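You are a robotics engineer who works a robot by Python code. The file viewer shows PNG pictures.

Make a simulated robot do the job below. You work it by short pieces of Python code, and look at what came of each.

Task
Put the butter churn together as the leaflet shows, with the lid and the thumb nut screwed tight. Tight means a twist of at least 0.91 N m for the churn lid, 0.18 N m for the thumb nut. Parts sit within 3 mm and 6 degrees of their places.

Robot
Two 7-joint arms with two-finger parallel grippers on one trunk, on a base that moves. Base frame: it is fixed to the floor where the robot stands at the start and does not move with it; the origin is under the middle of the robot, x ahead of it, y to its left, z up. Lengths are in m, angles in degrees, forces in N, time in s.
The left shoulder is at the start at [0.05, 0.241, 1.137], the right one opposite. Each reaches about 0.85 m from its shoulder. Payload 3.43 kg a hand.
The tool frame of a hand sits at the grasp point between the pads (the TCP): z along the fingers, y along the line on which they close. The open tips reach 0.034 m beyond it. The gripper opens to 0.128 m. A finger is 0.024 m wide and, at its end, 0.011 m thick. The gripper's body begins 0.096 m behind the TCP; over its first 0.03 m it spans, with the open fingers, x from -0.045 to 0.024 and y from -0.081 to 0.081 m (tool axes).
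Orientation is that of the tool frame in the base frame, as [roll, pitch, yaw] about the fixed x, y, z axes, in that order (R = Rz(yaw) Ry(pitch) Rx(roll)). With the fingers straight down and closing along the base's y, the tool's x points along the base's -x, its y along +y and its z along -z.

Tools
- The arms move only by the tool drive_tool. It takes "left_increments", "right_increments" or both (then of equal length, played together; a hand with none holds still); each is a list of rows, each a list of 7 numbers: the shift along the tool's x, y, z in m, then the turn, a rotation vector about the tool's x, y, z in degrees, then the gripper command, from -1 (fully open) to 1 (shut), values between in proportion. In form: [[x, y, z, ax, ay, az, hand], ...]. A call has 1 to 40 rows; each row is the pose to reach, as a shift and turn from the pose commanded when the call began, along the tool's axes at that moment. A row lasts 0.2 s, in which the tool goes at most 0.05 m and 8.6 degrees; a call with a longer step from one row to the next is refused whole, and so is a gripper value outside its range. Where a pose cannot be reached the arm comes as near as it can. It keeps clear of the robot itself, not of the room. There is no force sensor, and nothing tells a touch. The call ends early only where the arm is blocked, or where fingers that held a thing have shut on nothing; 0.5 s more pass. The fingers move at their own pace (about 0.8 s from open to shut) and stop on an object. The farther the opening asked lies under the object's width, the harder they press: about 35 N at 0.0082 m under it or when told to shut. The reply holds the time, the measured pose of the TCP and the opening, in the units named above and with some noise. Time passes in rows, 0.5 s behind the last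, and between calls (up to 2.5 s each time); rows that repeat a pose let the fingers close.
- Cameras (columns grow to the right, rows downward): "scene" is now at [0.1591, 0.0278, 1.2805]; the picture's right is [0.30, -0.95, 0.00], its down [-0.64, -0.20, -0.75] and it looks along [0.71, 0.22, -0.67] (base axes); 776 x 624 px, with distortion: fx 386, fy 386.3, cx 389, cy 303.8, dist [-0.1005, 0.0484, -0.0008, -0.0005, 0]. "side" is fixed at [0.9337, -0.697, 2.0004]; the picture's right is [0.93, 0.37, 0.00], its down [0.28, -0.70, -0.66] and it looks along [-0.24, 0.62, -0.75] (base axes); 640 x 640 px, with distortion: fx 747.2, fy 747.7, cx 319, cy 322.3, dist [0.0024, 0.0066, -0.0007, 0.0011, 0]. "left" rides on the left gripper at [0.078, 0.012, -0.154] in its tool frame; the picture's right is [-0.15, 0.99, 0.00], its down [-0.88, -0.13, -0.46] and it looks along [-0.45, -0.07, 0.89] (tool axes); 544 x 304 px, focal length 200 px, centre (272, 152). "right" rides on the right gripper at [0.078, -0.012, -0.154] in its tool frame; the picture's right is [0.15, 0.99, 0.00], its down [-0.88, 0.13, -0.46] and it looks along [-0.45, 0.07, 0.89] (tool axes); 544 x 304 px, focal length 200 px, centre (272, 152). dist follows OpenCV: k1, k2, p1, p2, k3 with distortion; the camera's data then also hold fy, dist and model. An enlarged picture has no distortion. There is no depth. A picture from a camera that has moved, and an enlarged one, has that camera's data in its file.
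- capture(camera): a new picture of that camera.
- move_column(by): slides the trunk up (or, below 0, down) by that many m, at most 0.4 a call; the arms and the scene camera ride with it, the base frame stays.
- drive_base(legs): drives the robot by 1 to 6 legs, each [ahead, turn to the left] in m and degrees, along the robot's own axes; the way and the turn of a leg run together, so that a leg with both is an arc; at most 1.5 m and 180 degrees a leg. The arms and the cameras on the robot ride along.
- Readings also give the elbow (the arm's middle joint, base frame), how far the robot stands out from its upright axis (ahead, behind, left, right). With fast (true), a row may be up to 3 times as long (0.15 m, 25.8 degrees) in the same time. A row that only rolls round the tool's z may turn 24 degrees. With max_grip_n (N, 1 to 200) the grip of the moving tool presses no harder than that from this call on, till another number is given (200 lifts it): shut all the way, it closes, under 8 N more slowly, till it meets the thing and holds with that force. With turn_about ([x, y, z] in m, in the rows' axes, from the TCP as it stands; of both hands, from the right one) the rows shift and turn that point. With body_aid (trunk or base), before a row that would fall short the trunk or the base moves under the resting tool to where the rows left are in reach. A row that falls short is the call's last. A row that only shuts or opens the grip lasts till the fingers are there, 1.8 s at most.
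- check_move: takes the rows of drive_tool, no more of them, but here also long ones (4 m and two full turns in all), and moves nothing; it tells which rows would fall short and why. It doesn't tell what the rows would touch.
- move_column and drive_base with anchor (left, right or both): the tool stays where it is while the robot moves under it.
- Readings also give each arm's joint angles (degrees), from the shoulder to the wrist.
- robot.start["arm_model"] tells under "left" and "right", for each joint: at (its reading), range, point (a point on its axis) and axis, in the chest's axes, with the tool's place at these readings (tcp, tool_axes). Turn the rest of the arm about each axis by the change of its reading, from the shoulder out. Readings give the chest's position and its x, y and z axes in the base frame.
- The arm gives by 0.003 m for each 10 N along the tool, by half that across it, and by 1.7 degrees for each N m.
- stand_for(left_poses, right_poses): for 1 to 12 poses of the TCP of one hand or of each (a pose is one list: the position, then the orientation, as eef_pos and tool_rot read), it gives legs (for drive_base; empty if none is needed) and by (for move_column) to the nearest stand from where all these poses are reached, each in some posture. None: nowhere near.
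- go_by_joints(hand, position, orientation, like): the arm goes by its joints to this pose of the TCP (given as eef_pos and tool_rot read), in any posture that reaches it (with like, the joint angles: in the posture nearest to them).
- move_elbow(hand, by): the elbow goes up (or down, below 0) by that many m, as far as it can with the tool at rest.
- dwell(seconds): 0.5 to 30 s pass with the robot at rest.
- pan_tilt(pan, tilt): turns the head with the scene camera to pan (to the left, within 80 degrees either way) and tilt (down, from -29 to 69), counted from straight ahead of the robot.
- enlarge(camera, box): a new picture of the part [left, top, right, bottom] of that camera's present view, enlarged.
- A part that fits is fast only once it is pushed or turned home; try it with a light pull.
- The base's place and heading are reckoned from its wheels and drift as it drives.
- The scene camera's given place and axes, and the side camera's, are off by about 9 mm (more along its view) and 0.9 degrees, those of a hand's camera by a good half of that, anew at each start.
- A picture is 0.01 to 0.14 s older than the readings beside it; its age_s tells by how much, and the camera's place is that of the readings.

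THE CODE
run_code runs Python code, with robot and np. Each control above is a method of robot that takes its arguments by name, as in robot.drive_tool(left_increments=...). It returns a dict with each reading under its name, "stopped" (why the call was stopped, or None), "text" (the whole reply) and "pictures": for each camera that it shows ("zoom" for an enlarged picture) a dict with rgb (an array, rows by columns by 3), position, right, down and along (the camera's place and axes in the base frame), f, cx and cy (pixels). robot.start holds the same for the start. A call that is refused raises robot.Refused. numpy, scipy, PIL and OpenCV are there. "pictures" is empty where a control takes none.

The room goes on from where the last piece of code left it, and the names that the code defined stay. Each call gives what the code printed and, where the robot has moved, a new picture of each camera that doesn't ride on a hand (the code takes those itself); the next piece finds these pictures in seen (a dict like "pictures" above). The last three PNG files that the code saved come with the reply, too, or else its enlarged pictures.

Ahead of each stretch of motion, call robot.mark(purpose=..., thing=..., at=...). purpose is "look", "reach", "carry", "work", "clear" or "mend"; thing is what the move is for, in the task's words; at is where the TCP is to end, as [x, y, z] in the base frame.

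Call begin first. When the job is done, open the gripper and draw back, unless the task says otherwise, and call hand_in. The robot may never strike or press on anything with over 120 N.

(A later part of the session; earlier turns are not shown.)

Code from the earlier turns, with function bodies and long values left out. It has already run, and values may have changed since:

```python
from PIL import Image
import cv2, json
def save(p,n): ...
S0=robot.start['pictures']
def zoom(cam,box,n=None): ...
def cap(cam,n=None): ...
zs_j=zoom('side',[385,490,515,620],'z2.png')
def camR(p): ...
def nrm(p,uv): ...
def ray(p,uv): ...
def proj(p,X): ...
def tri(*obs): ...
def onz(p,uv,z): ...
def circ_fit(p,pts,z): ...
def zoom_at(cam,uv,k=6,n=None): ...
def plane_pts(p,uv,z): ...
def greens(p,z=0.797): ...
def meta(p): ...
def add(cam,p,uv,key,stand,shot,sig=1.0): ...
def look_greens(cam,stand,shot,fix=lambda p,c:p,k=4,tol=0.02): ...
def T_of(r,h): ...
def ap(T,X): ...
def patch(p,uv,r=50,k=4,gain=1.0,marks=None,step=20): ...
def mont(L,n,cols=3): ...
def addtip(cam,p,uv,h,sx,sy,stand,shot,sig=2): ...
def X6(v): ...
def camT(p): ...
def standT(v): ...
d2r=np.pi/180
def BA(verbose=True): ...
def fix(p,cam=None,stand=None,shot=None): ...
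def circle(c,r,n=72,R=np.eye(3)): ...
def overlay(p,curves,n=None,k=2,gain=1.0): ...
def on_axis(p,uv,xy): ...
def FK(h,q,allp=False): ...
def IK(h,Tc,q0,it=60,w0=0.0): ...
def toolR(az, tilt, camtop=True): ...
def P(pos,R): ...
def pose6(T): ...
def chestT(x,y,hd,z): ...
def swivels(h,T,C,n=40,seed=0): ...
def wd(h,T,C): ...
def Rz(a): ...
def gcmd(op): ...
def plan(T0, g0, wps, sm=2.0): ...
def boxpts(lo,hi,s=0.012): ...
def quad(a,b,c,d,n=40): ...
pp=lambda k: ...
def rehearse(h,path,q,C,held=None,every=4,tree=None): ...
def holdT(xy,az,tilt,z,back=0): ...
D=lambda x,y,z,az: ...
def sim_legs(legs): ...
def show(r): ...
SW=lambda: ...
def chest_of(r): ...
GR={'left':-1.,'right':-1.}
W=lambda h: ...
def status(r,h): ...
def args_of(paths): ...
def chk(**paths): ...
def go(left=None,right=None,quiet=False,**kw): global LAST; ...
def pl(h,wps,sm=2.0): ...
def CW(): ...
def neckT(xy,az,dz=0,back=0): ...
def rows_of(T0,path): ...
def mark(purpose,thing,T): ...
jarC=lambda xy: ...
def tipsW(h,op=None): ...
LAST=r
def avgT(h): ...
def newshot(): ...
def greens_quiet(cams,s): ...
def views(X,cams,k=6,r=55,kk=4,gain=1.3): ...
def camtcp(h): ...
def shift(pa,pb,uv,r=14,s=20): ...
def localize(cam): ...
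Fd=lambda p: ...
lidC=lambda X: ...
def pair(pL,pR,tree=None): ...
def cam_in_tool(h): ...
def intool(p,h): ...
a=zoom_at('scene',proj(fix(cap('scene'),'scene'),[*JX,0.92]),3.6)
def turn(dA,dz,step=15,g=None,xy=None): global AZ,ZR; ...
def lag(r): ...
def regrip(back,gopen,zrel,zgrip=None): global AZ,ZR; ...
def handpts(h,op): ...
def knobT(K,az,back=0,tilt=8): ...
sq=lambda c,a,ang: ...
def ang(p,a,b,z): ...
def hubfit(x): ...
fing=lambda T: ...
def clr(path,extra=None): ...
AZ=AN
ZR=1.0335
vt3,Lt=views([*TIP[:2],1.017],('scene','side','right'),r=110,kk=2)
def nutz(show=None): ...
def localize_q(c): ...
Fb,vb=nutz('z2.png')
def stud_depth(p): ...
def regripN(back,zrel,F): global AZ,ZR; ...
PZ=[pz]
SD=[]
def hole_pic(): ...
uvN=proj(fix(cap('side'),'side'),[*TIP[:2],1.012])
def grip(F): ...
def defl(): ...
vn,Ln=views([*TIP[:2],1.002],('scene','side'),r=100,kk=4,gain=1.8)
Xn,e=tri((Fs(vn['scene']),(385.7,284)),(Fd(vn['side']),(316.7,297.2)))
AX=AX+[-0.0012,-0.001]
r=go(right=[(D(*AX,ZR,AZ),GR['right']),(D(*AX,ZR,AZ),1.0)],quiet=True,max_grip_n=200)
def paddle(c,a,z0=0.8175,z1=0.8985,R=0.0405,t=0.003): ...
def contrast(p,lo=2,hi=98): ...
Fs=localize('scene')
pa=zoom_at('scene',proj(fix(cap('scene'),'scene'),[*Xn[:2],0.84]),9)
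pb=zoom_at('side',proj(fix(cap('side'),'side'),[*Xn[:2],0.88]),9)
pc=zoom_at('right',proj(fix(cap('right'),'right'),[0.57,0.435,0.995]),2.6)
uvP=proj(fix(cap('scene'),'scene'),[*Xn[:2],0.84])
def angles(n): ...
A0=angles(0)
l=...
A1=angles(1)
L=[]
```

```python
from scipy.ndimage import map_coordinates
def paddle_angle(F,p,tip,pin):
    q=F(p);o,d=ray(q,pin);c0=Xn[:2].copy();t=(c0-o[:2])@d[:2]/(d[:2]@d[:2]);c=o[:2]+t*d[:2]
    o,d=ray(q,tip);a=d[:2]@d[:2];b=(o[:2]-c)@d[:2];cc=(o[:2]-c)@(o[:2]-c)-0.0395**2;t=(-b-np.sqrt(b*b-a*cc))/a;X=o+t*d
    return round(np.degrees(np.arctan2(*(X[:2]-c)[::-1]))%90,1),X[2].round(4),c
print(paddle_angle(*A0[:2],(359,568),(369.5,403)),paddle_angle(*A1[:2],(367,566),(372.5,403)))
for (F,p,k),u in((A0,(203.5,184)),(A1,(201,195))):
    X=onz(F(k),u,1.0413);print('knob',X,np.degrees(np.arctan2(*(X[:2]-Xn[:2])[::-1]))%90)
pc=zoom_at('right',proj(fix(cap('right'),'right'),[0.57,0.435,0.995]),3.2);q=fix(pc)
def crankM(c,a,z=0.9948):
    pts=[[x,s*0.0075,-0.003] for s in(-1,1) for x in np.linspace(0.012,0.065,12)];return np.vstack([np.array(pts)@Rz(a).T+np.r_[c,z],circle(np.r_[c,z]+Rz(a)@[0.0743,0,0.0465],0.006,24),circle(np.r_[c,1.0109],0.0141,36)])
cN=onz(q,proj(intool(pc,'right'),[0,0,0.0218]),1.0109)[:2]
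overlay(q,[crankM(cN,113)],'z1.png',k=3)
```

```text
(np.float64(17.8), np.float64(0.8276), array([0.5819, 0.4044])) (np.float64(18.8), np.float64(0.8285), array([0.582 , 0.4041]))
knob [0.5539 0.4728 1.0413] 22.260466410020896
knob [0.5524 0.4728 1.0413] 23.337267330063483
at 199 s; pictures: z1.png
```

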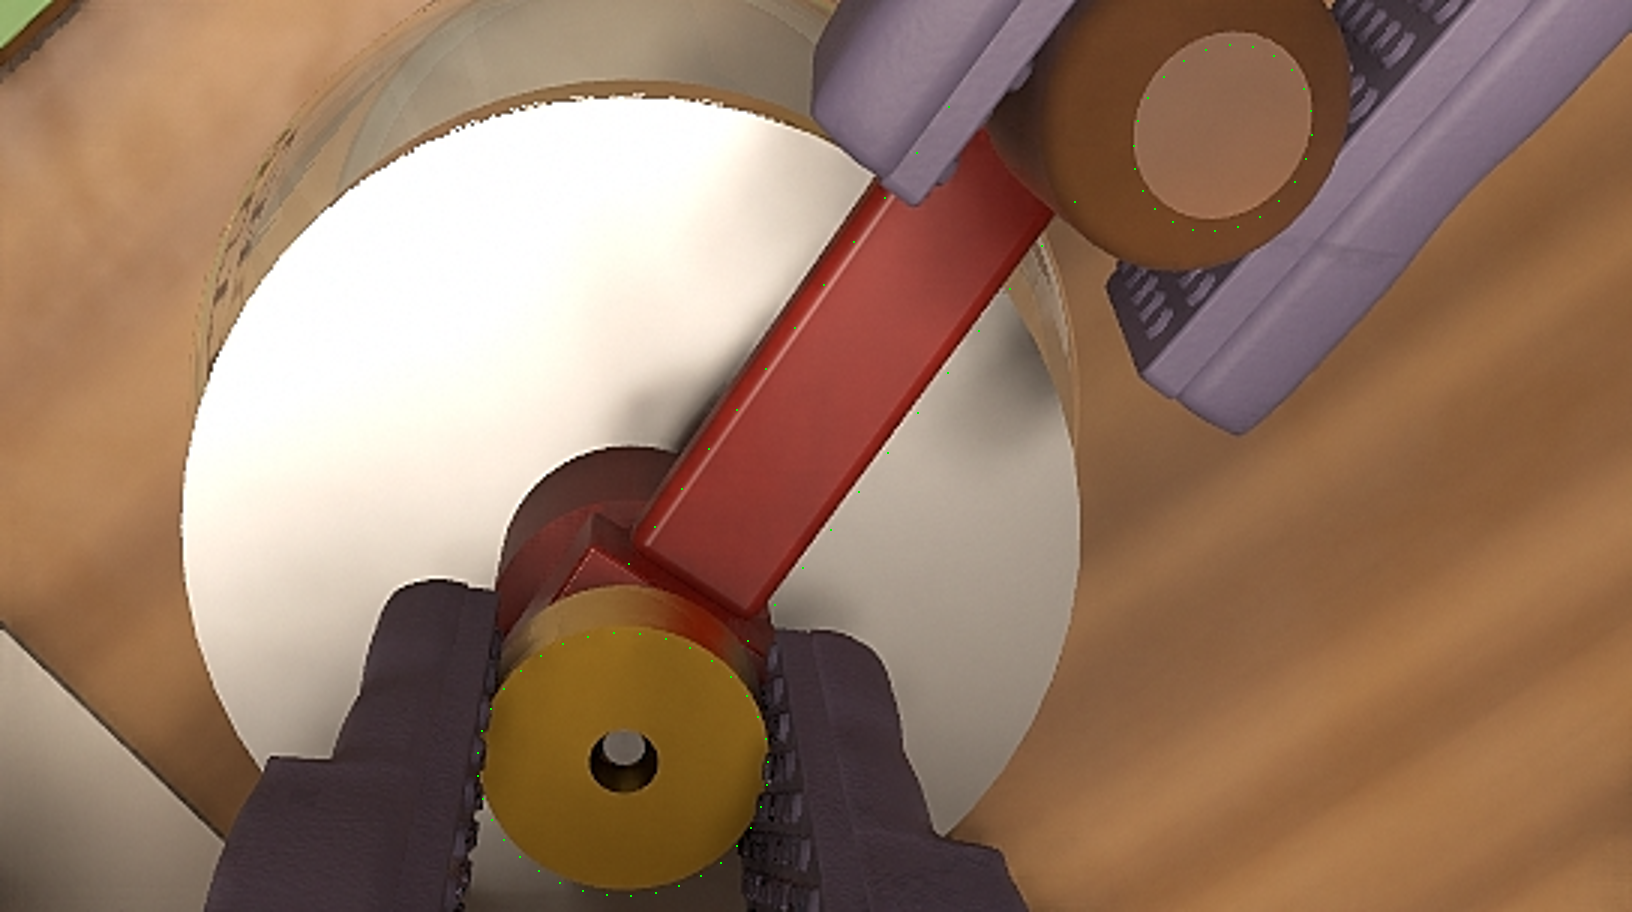

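```python
import glob,os
print(paddle_angle(lambda p:fix(p),a,(373,512),(361,457)))
fl=sorted(glob.glob('*_scene.png'),key=lambda s:int(s.split('_')[0]));print(len(fl),fl[-26:])
ims=[];last=None;names=[]
for f in fl[-40:]:
    im=np.array(Image.open(f).convert('RGB'))
    if last is not None and np.abs(cv2.GaussianBlur(im.astype(np.float32)-last,(0,0),2)).max()<6: continue
    last=im.astype(np.float32);names.append(f)
    c=im[412:456,402:466].astype(float);c=np.clip((c-60)*2.8,0,255).astype(np.uint8);ims.append(cv2.resize(c,None,fx=5,fy=5,interpolation=cv2.INTER_CUBIC))
print(names);mont(ims,'z1.png',4)
```

```text
(np.float64(26.1), np.float64(0.8439), array([0.5814, 0.406 ]))
0 []
[]
Traceback (most recent call last):
  File "code84", line 11, in <module>
    print(names);mont(ims,'z1.png',4)
                 ~~~~^^^^^^^^^^^^^^^^
  File "code11", line 19, in mont
    save(np.vstack([np.hstack(L[i:i+cols]) for i in range(0,len(L),cols)]),n)
         ~~~~~~~~~^^^^^^^^^^^^^^^^^^^^^^^^^^^^^^^^^^^^^^^^^^^^^^^^^^^^^^^^
ValueError: need at least one array to concatenate
at 199 s; pictures: none, as the robot has not moved
```

```python
now=zoom_at('side',uvN)
seq=[('crank on',vt3['side']),('s1',vb['side']),('s3',SD[1]),('s4',SD[2]),('s5',SD[3]),('released',vn['side']),('now',now)]
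L=[]
for n_,p in seq:
    q=Fd(p);M=np.array([proj(q,np.r_[Xn[:2]+0.04*np.array([np.cos((a_-90)*d2r),np.sin((a_-90)*d2r)]),0.8985]) for a_ in(14,19,24,29)])
    u=proj(q,np.r_[Xn[:2],0.875]);im=p['rgb'][int(u[1])-50:int(u[1])+20,int(u[0])-130:int(u[0])+130].astype(float);print(n_,im.shape,M[:,1].round())
    pad=np.zeros((70,260,3));pad[:im.shape[0]]=im
    L.append(cv2.resize(np.clip((pad-40)*3.2,0,255).astype(np.uint8),None,fx=3,fy=3,interpolation=cv2.INTER_CUBIC))
mont(L,'z1.png',2)
```

```text
crank on (66, 260, 3) [656. 656. 656. 656.]
s1 (70, 260, 3) [644. 645. 645. 644.]
s3 (70, 260, 3) [644. 645. 645. 644.]
s4 (70, 260, 3) [644. 645. 645. 644.]
s5 (70, 260, 3) [644. 645. 645. 644.]
released (70, 260, 3) [620. 621. 621. 620.]
now (70, 260, 3) [644. 645. 645. 644.]
at 199 s; pictures: z1.png
```

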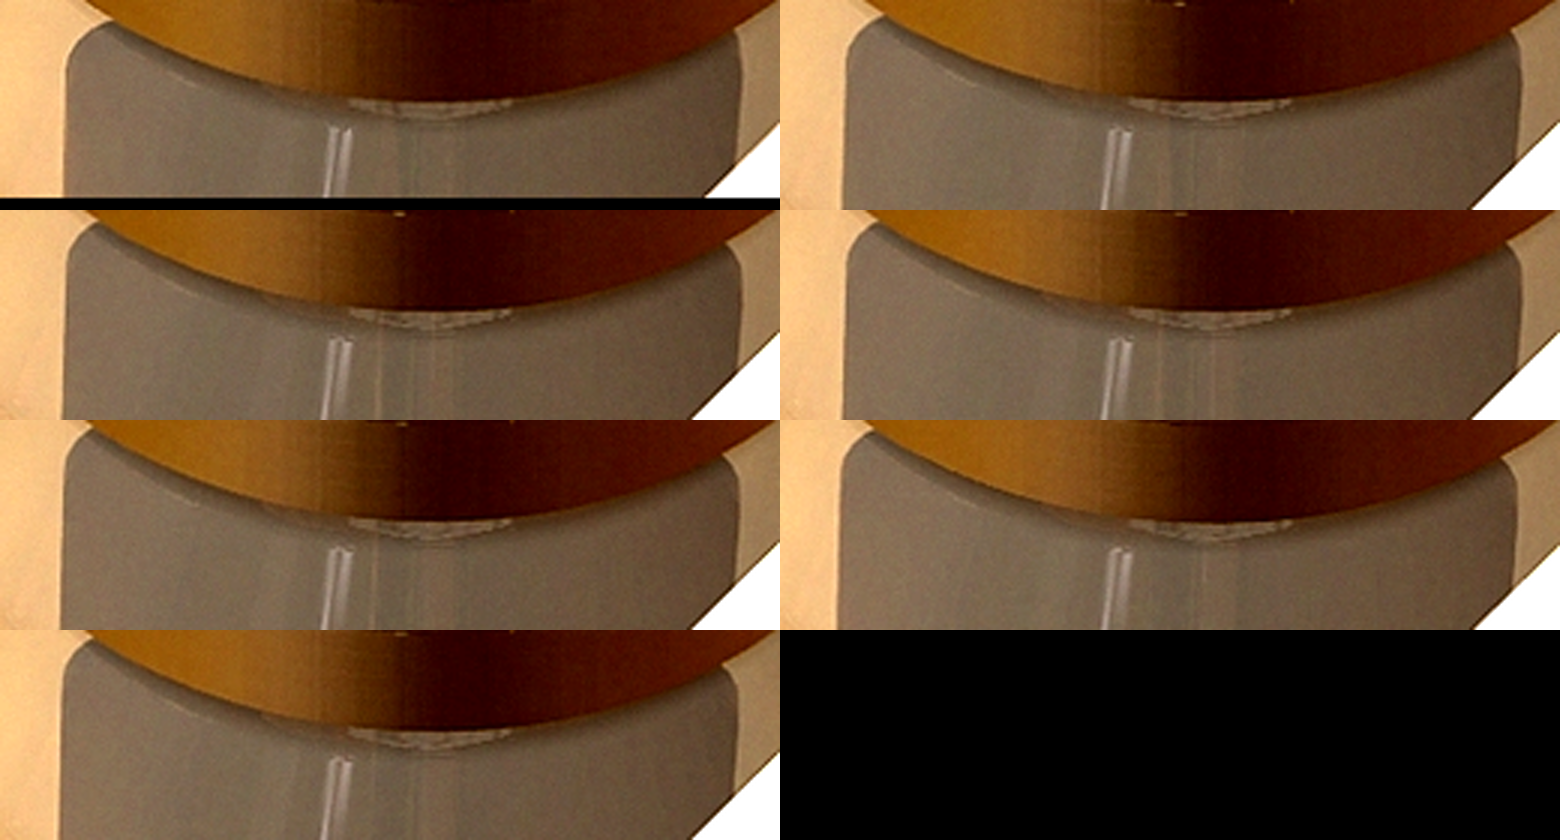

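```python
l,_=turn(2.0,0,step=1);A2=angles(2)
s_=shift(A1[1],A2[1],(352,520),22,20)-shift(A1[1],A2[1],(560,545),30,20);print('paddle px',s_)
if s_[0]>4 and l>-0.45:
    l,_=turn(2.0,0,step=1)
A3=angles(3);print('paddle px',shift(A1[1],A3[1],(352,520),22,25)-shift(A1[1],A3[1],(560,545),30,20))
L=[]
for F,p,k in(A2,A3):
    L.append(patch(contrast(p),(365,480),110,3,1.0));L.append(patch(k,(390,330),330,1,1.3,step=50))
mont(L,'z1.png',2)
```

```text
az -39 z 1.0322 R [1.3 1.5 0.8] [-0.14 -0.01 -0.4 ] 0.0266 q7 -57.2 | L [-0.   0.4 -0.2] [-0.1  -0.01  0.1 ] 0.0211
paddle px [ 0.53  0.8  -0.04]
paddle px [ 0.57  0.82 -0.04]
at 199 s; pictures: scene, side, z1.png
```

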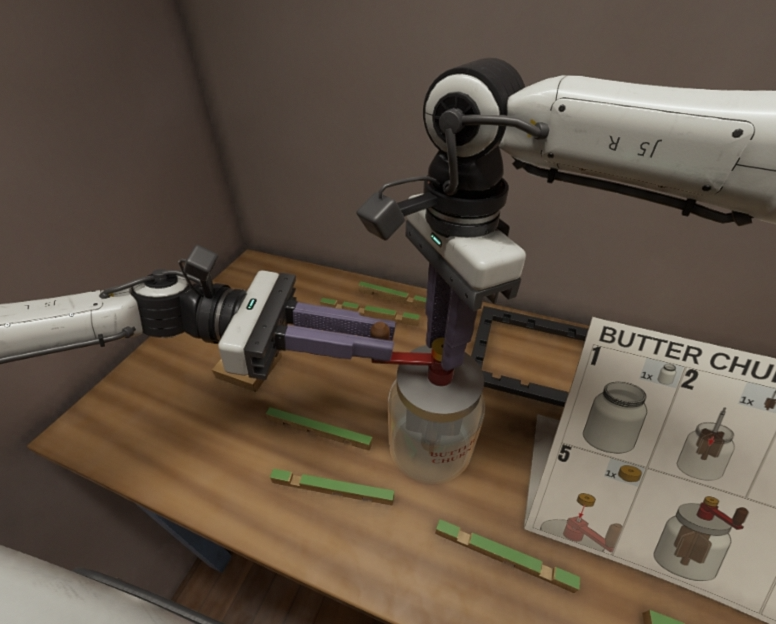

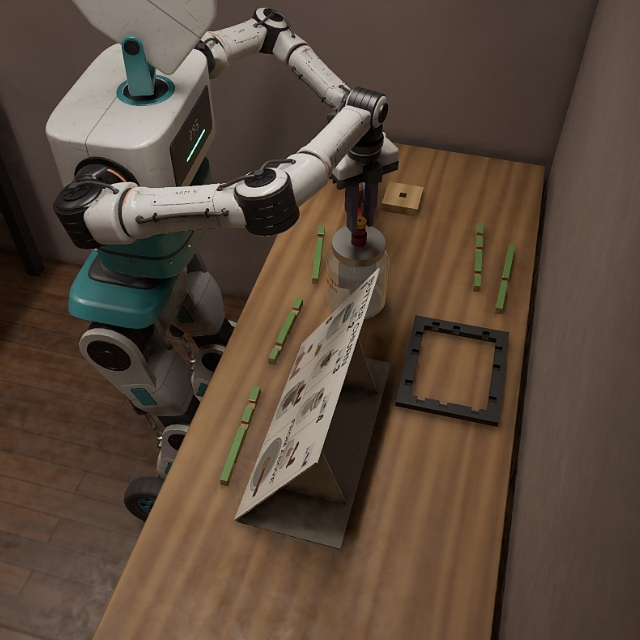

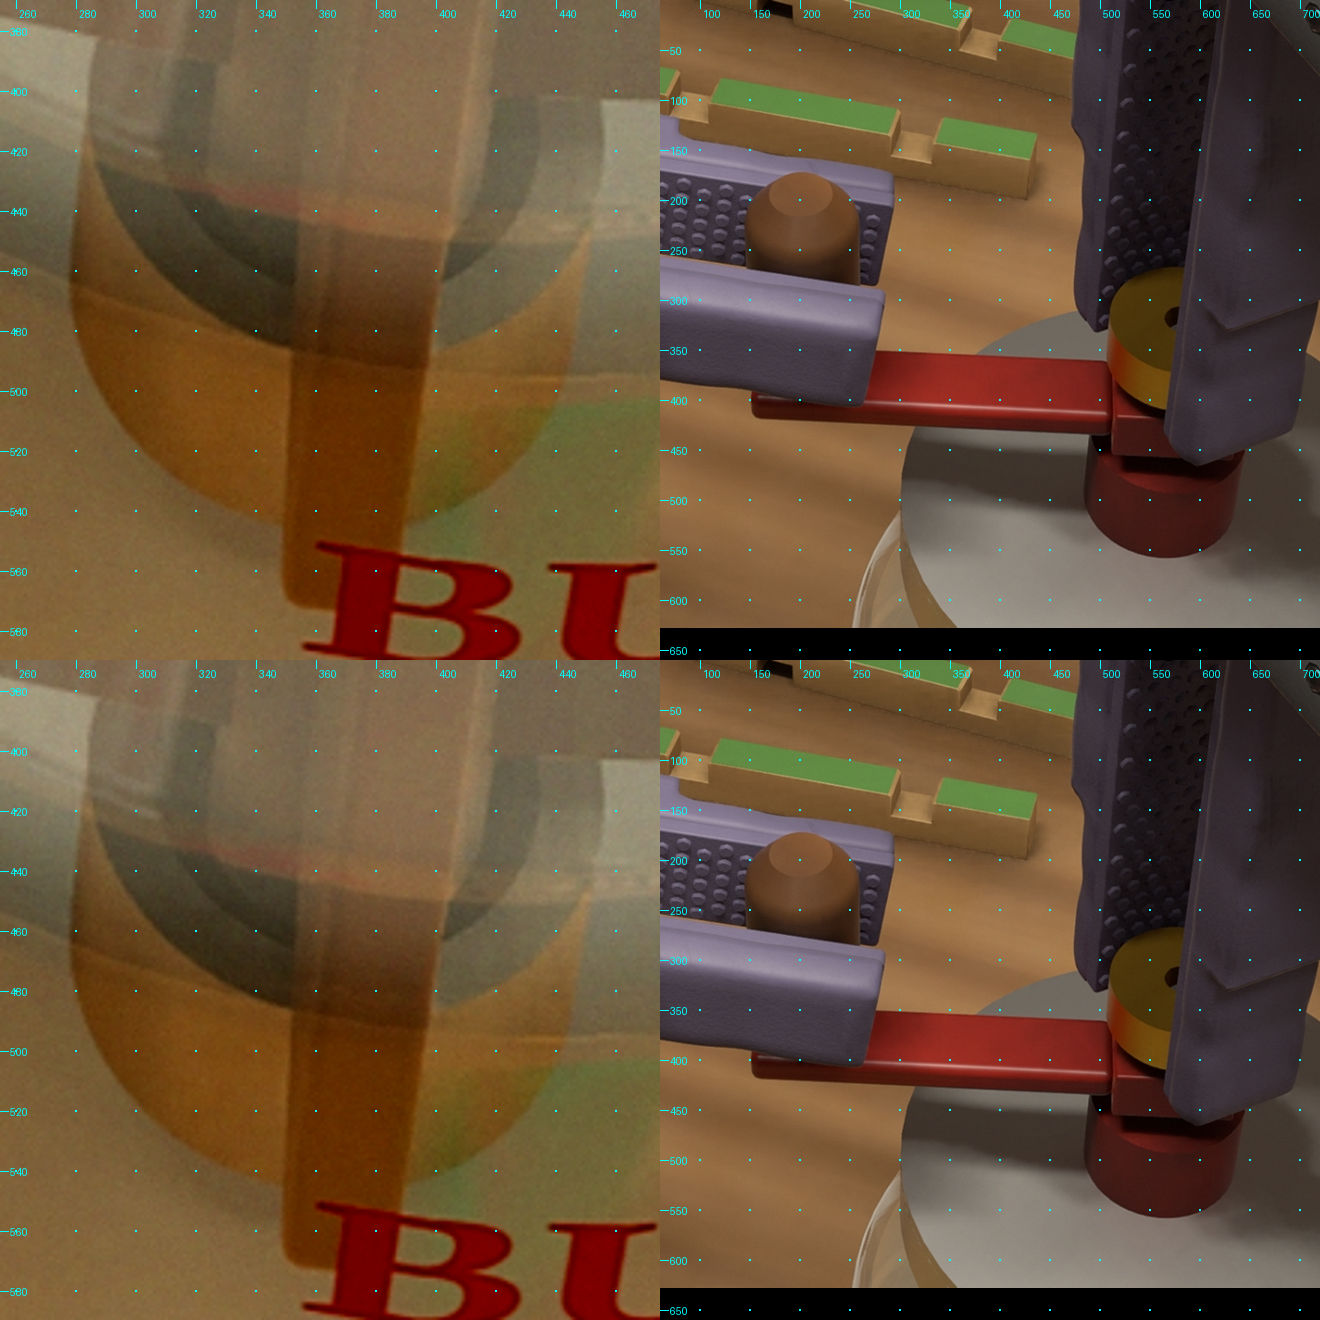

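```python
mark('mend','thumb nut',D(*AX,ZR,AZ))
for dA in(7,3,3,3):
    l,_=turn(-dA,-0.0002,step=3.5)
    if l>0.85 and AZ<-47: break
A4=angles(4)
```

```text
az -46 z 1.0320 R [0.6 1.  1. ] [-0.   -0.14  1.3 ] 0.0267 q7 -51.6 | L [ 1.9  0.7 -1.1] [ 0.16 -0.15 -0.21] 0.0211
az -49 z 1.0318 R [-0.2  0.3  0.6] [-0.08 -0.07  0.6 ] 0.027 q7 -48.2 | L [ 1.9  0.7 -1.1] [-0.03 -0.2  -0.11] 0.0211
az -52 z 1.0316 R [-0.4  0.8  0.8] [-0.06  0.08  0.7 ] 0.027 q7 -45.2 | L [ 1.9  0.8 -1.2] [ 0.06 -0.14 -0.01] 0.0211
az -55 z 1.0314 R [-0.2  0.6  0.7] [0.24 0.17 0.6 ] 0.027 q7 -42.3 | L [ 1.9  0.7 -1.4] [ 0.15 -0.11 -0.01] 0.0211
at 202 s; pictures: scene, side, 699_zoom.png, 700_zoom.png, 702_zoom.png
```

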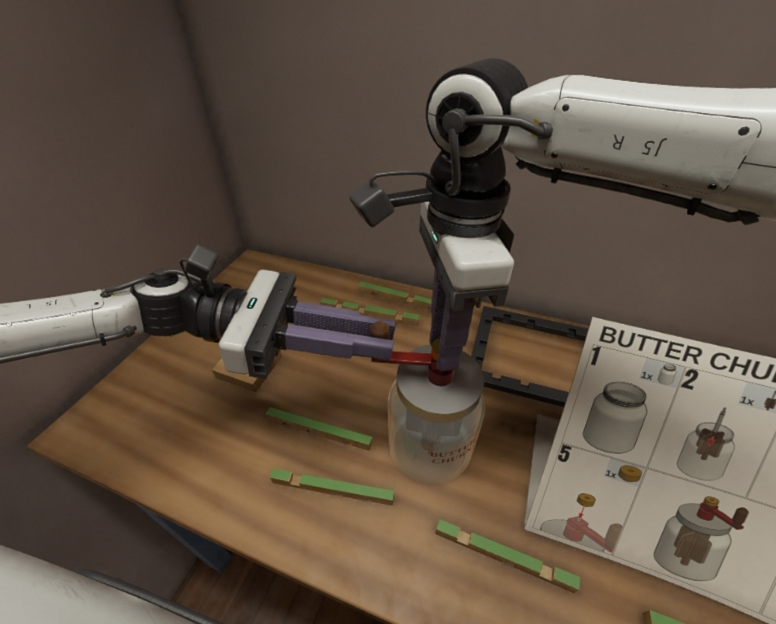

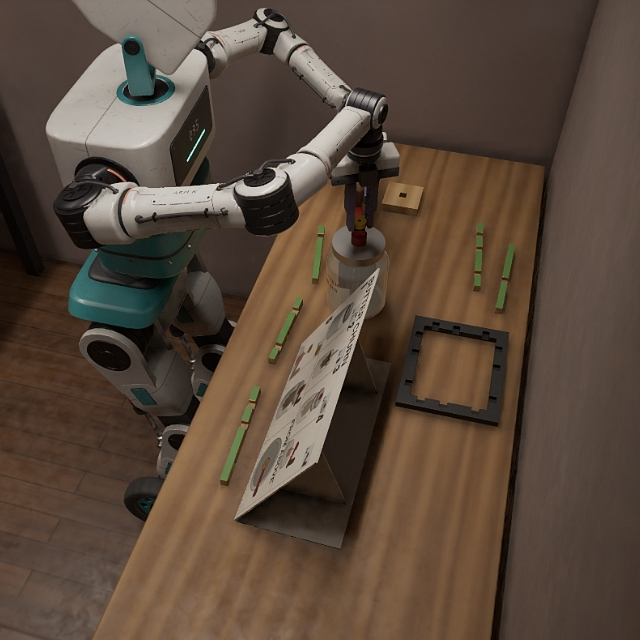

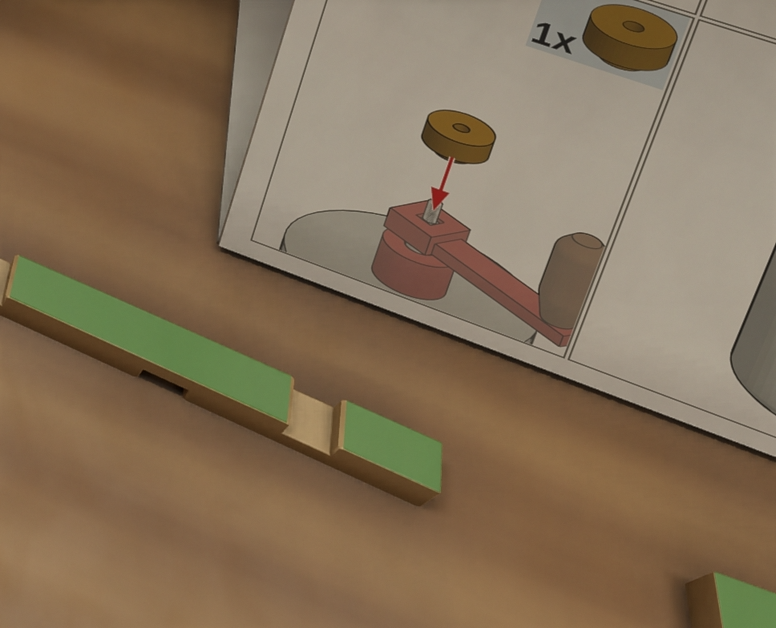

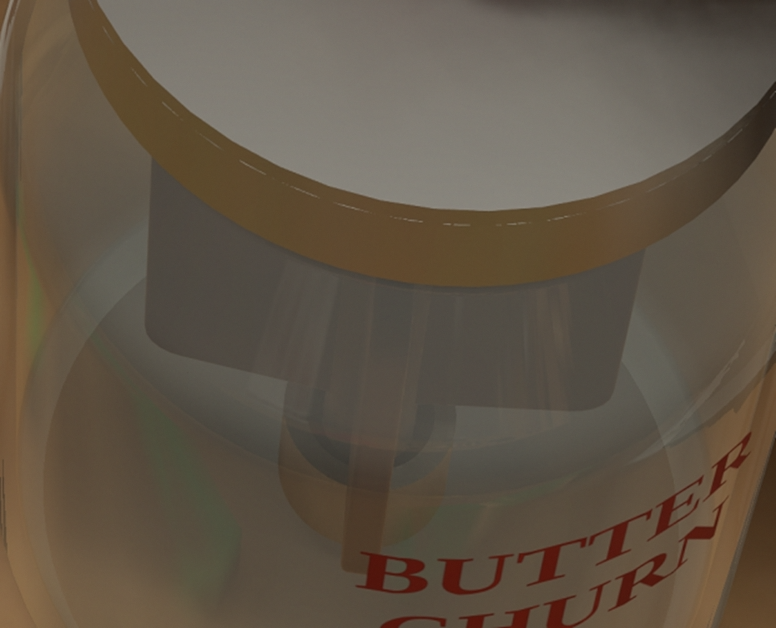

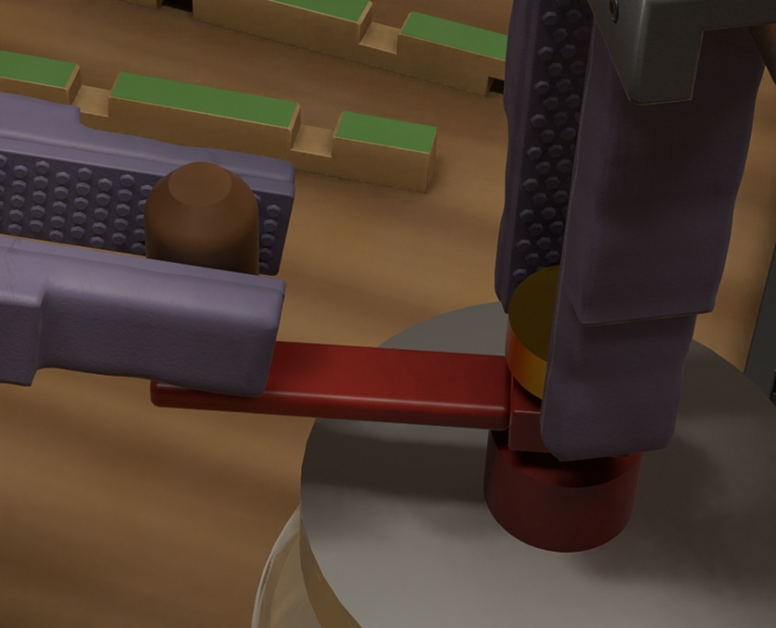

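```python
T0=W('right');g=gcmd(0.044)
End=D(0.51,0.22,1.14,AZ)
mark('clear','thumb nut',End)
Tl=W('left');gl=gcmd(0.05)
pR=[(T0,g),(T0,g)]+plan(T0,g,[(D(*AX,1.085,AZ),None,0.02),(End,-1.0,0.035)],2.5)
Tb=Tl.copy();Tb[:3,3]+=-Tl[:3,2]*0.04;Tb2=Tl.copy();Tb2[:3,3]+=-Tl[:3,2]*0.095+[0,0,0.01]
pL=[(Tl,1.0),(Tl,gl)]+plan(Tl,gl,[(Tb,None,0.015),(Tb2,-1.0,0.015)],2.5)
rehearse('left',pL,LAST['left_joint angles'],CW(),every=20)
t=robot.check_move(**args_of({'left':pL,'right':pR}))['text'];print(t);assert 'every row' in t
r=go(left=pL,right=pR)
A5=angles(5)
save(contrast(A5[1]),'z1.png');save(np.clip(A5[2]['rgb']*1.3,0,255),'z2.png')
sfin=zoom_at('side',uvN);save(np.clip(sfin['rgb']*1.4,0,255),'z3.png')
```

```text
0 [0.545 0.491 1.022] [  50.   73.  -71.  110.  -13.   40. -103.] err 0.0000 arm 0.443 hand 0.223 zmin 0.989 elbow [0.19 0.83 1.13] 
10 [0.51  0.578 1.045] [  49.   85.  -69.  106.   -6.   55. -107.] err 0.0000 arm 0.539 hand 0.323 zmin 1.012 elbow [0.14 0.84 1.17] 
every row is in reach
left cmd [0.5096 0.578  1.045 ] meas-cmd mm [-0.6 -0.9 -0.2] rot(world) deg [ 0.16 -0.15  0.19] open 0.1279 q [47.8, 85.4, -67.6, 106.3, -6.3, 54.8, -106.4] elbow [0.14 0.84 1.18] chestz 1.1979
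right cmd [0.51 0.22 1.14] meas-cmd mm [-1.6 -0.1  1.1] rot(world) deg [-0.   0.   0.2] open 0.128 q [117.4, 35.7, -86.3, 112.7, -61.6, 98.9, -35.8] elbow [ 0.48 -0.08  1.32] chestz 1.1979
at 206 s; pictures: scene, side, z1.png, z2.png, z3.png
```

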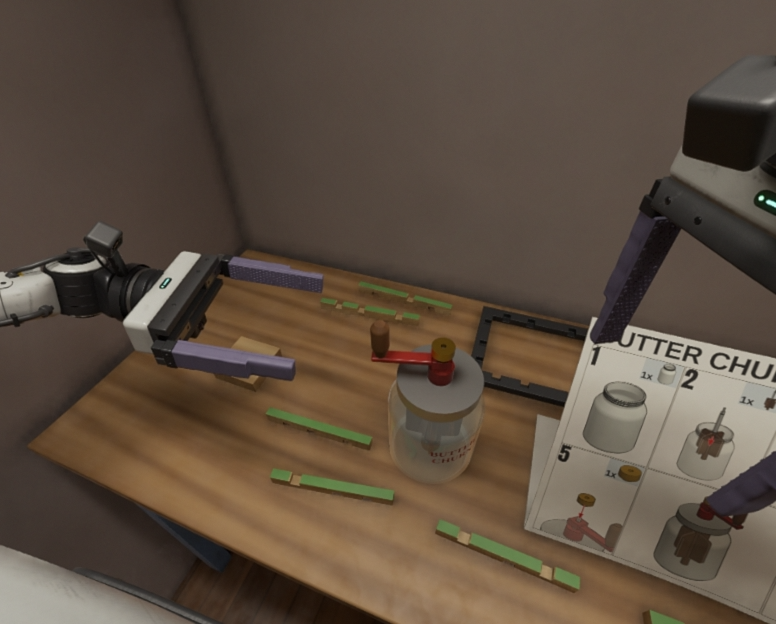

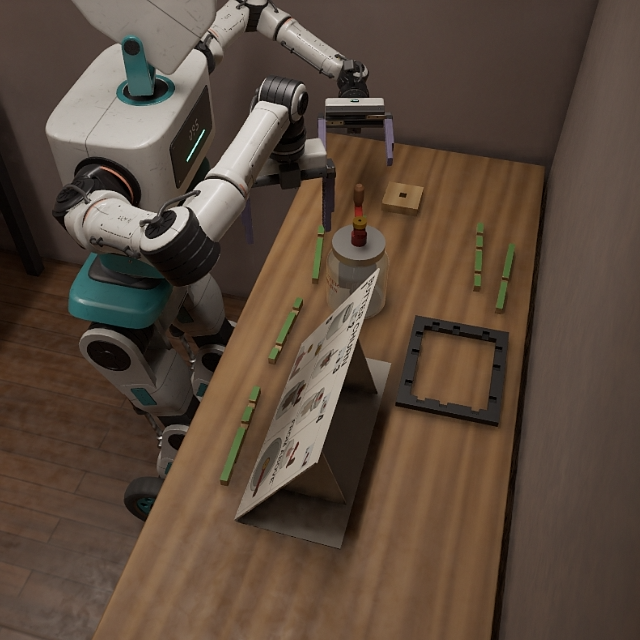

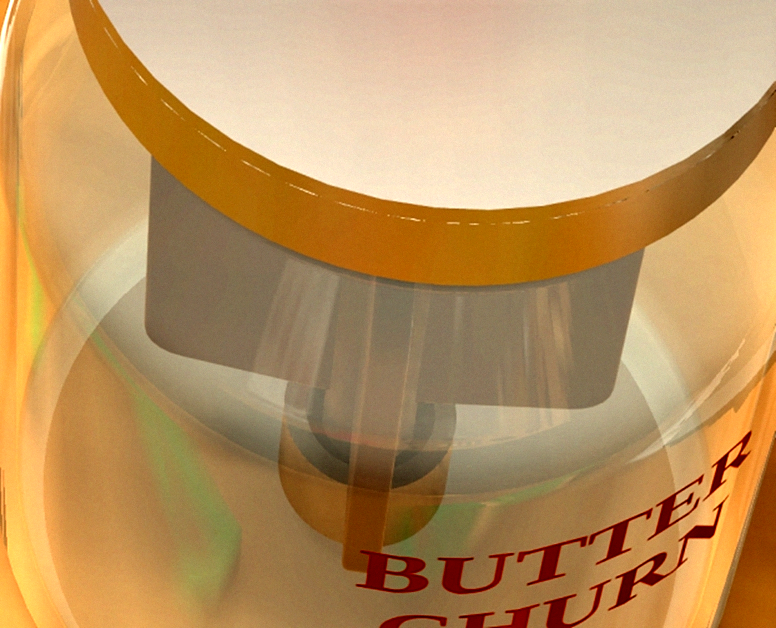

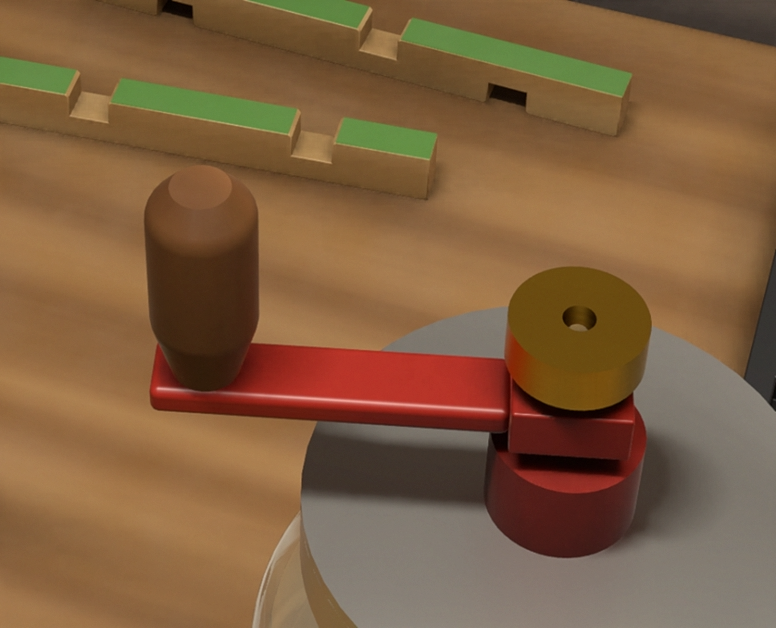

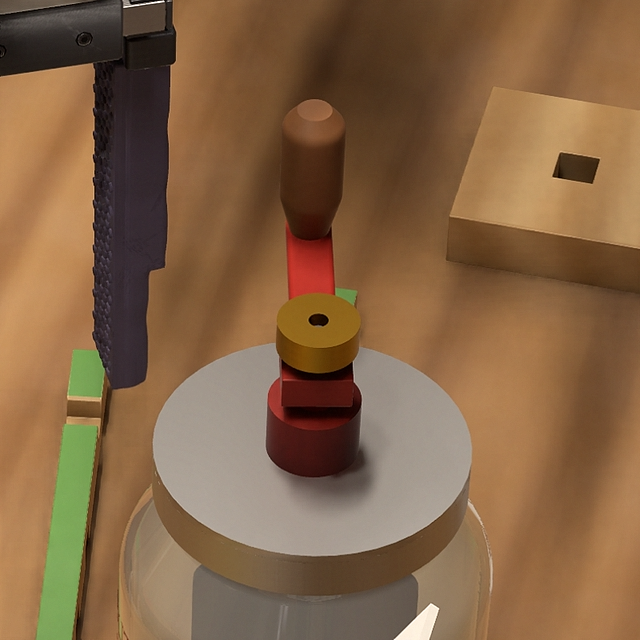

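```python
F,p,k=A5
N_,e1=tri((F(k),(579.5,318.5)),(Fd(sfin),(318.3,319.7)));K_,e2=tri((F(k),(200,187)),(Fd(sfin),(315.5,110)))
print('nut top',N_,e1,'knob top',K_,e2,'crank angle',np.degrees(np.arctan2(*(K_-N_)[1::-1]))%90,'tilt deg',np.degrees((K_[2]-0.9948-0.0463)/0.0743))
print('lid',circ_fit(Fd(sfin),[(153,444),(471.5,452),(312,554),(250,351),(390,357)],0.9547))
print('paddle',paddle_angle(F,p,(362,566),(370.5,403)))
q=Fd(zs_j);now=cap('side')
for n_,uv in dict(block=(402,205),leaflet=(300,430),frame=(450,410),sA=(240,435),sB=(286,330),sE=(480,258),sF=(505,277)).items(): print(n_,shift(S0['side'],now,uv,16,6))
mont([patch(contrast(p),(365,480),110,4,1.0)],'z1.png')
hl=zoom_at('left',proj(fix(cap('left'),'left'),[0.575,0.42,0.99]),3);save(np.clip(cv2.resize(hl['rgb'],None,fx=2,fy=2)*1.4,0,255),'z2.png')
```

```text
nut top [0.582  0.4053 1.0111] [0.0001 0.0001] knob top [0.5548 0.4745 1.0406] [0.0001 0.0001] crank angle 21.486218013751724 tilt deg -0.4074404189602375
lid (array([0.5825, 0.4052, 0.0542]), np.float64(0.000763189224982655))
paddle (np.float64(18.2), np.float64(0.828), array([0.5819, 0.4044]))
block [-0.32 -0.09  0.26]
leaflet [-0.02  0.03  0.69]
frame [-0.   -0.01  1.  ]
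sA [ 0.02 -0.06  0.9 ]
sB [-0.02 -0.07  0.92]
sE [-0.   -0.04  1.  ]
sF [-0.01 -0.02  0.99]
at 206 s; pictures: z1.png, z2.png
```

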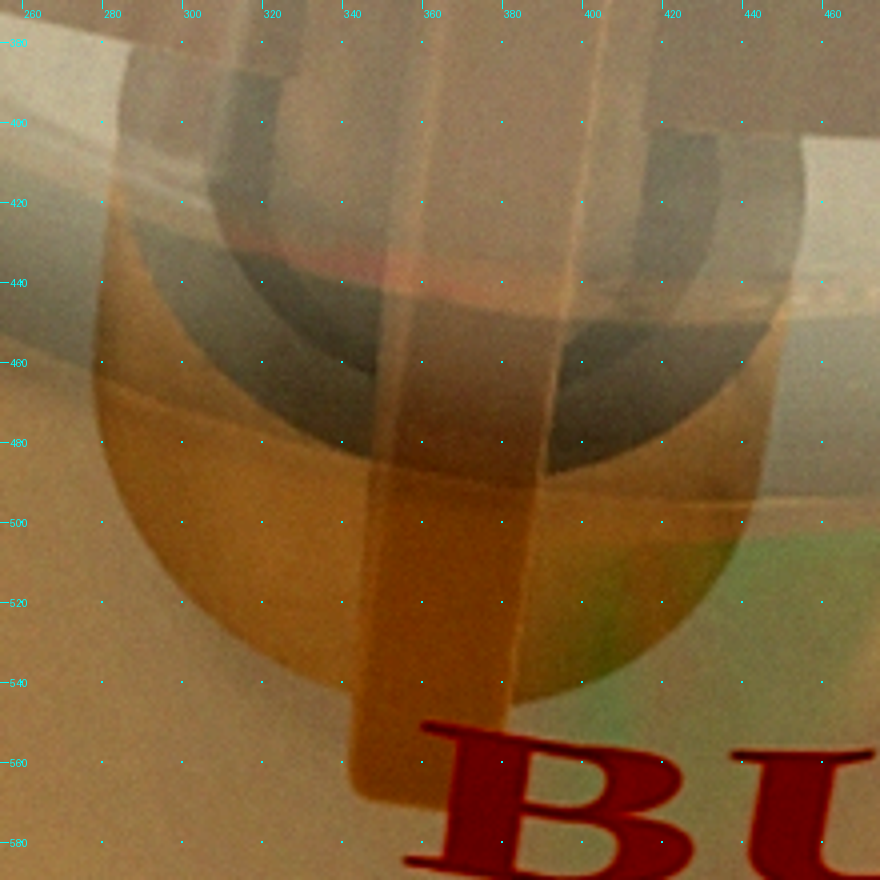

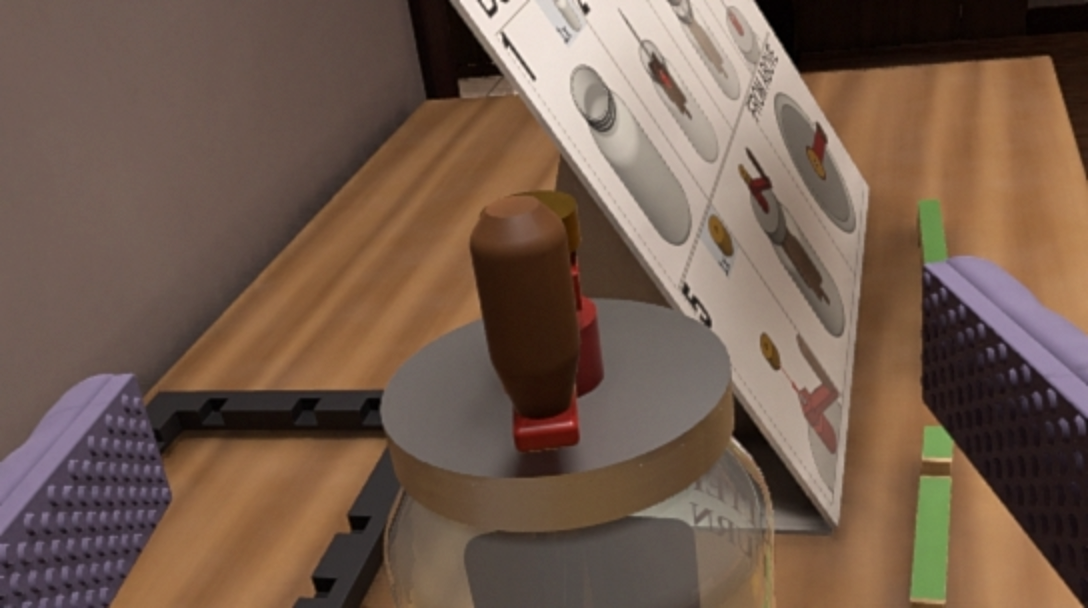

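Request:
hand_in()

```text
Handed in.
```

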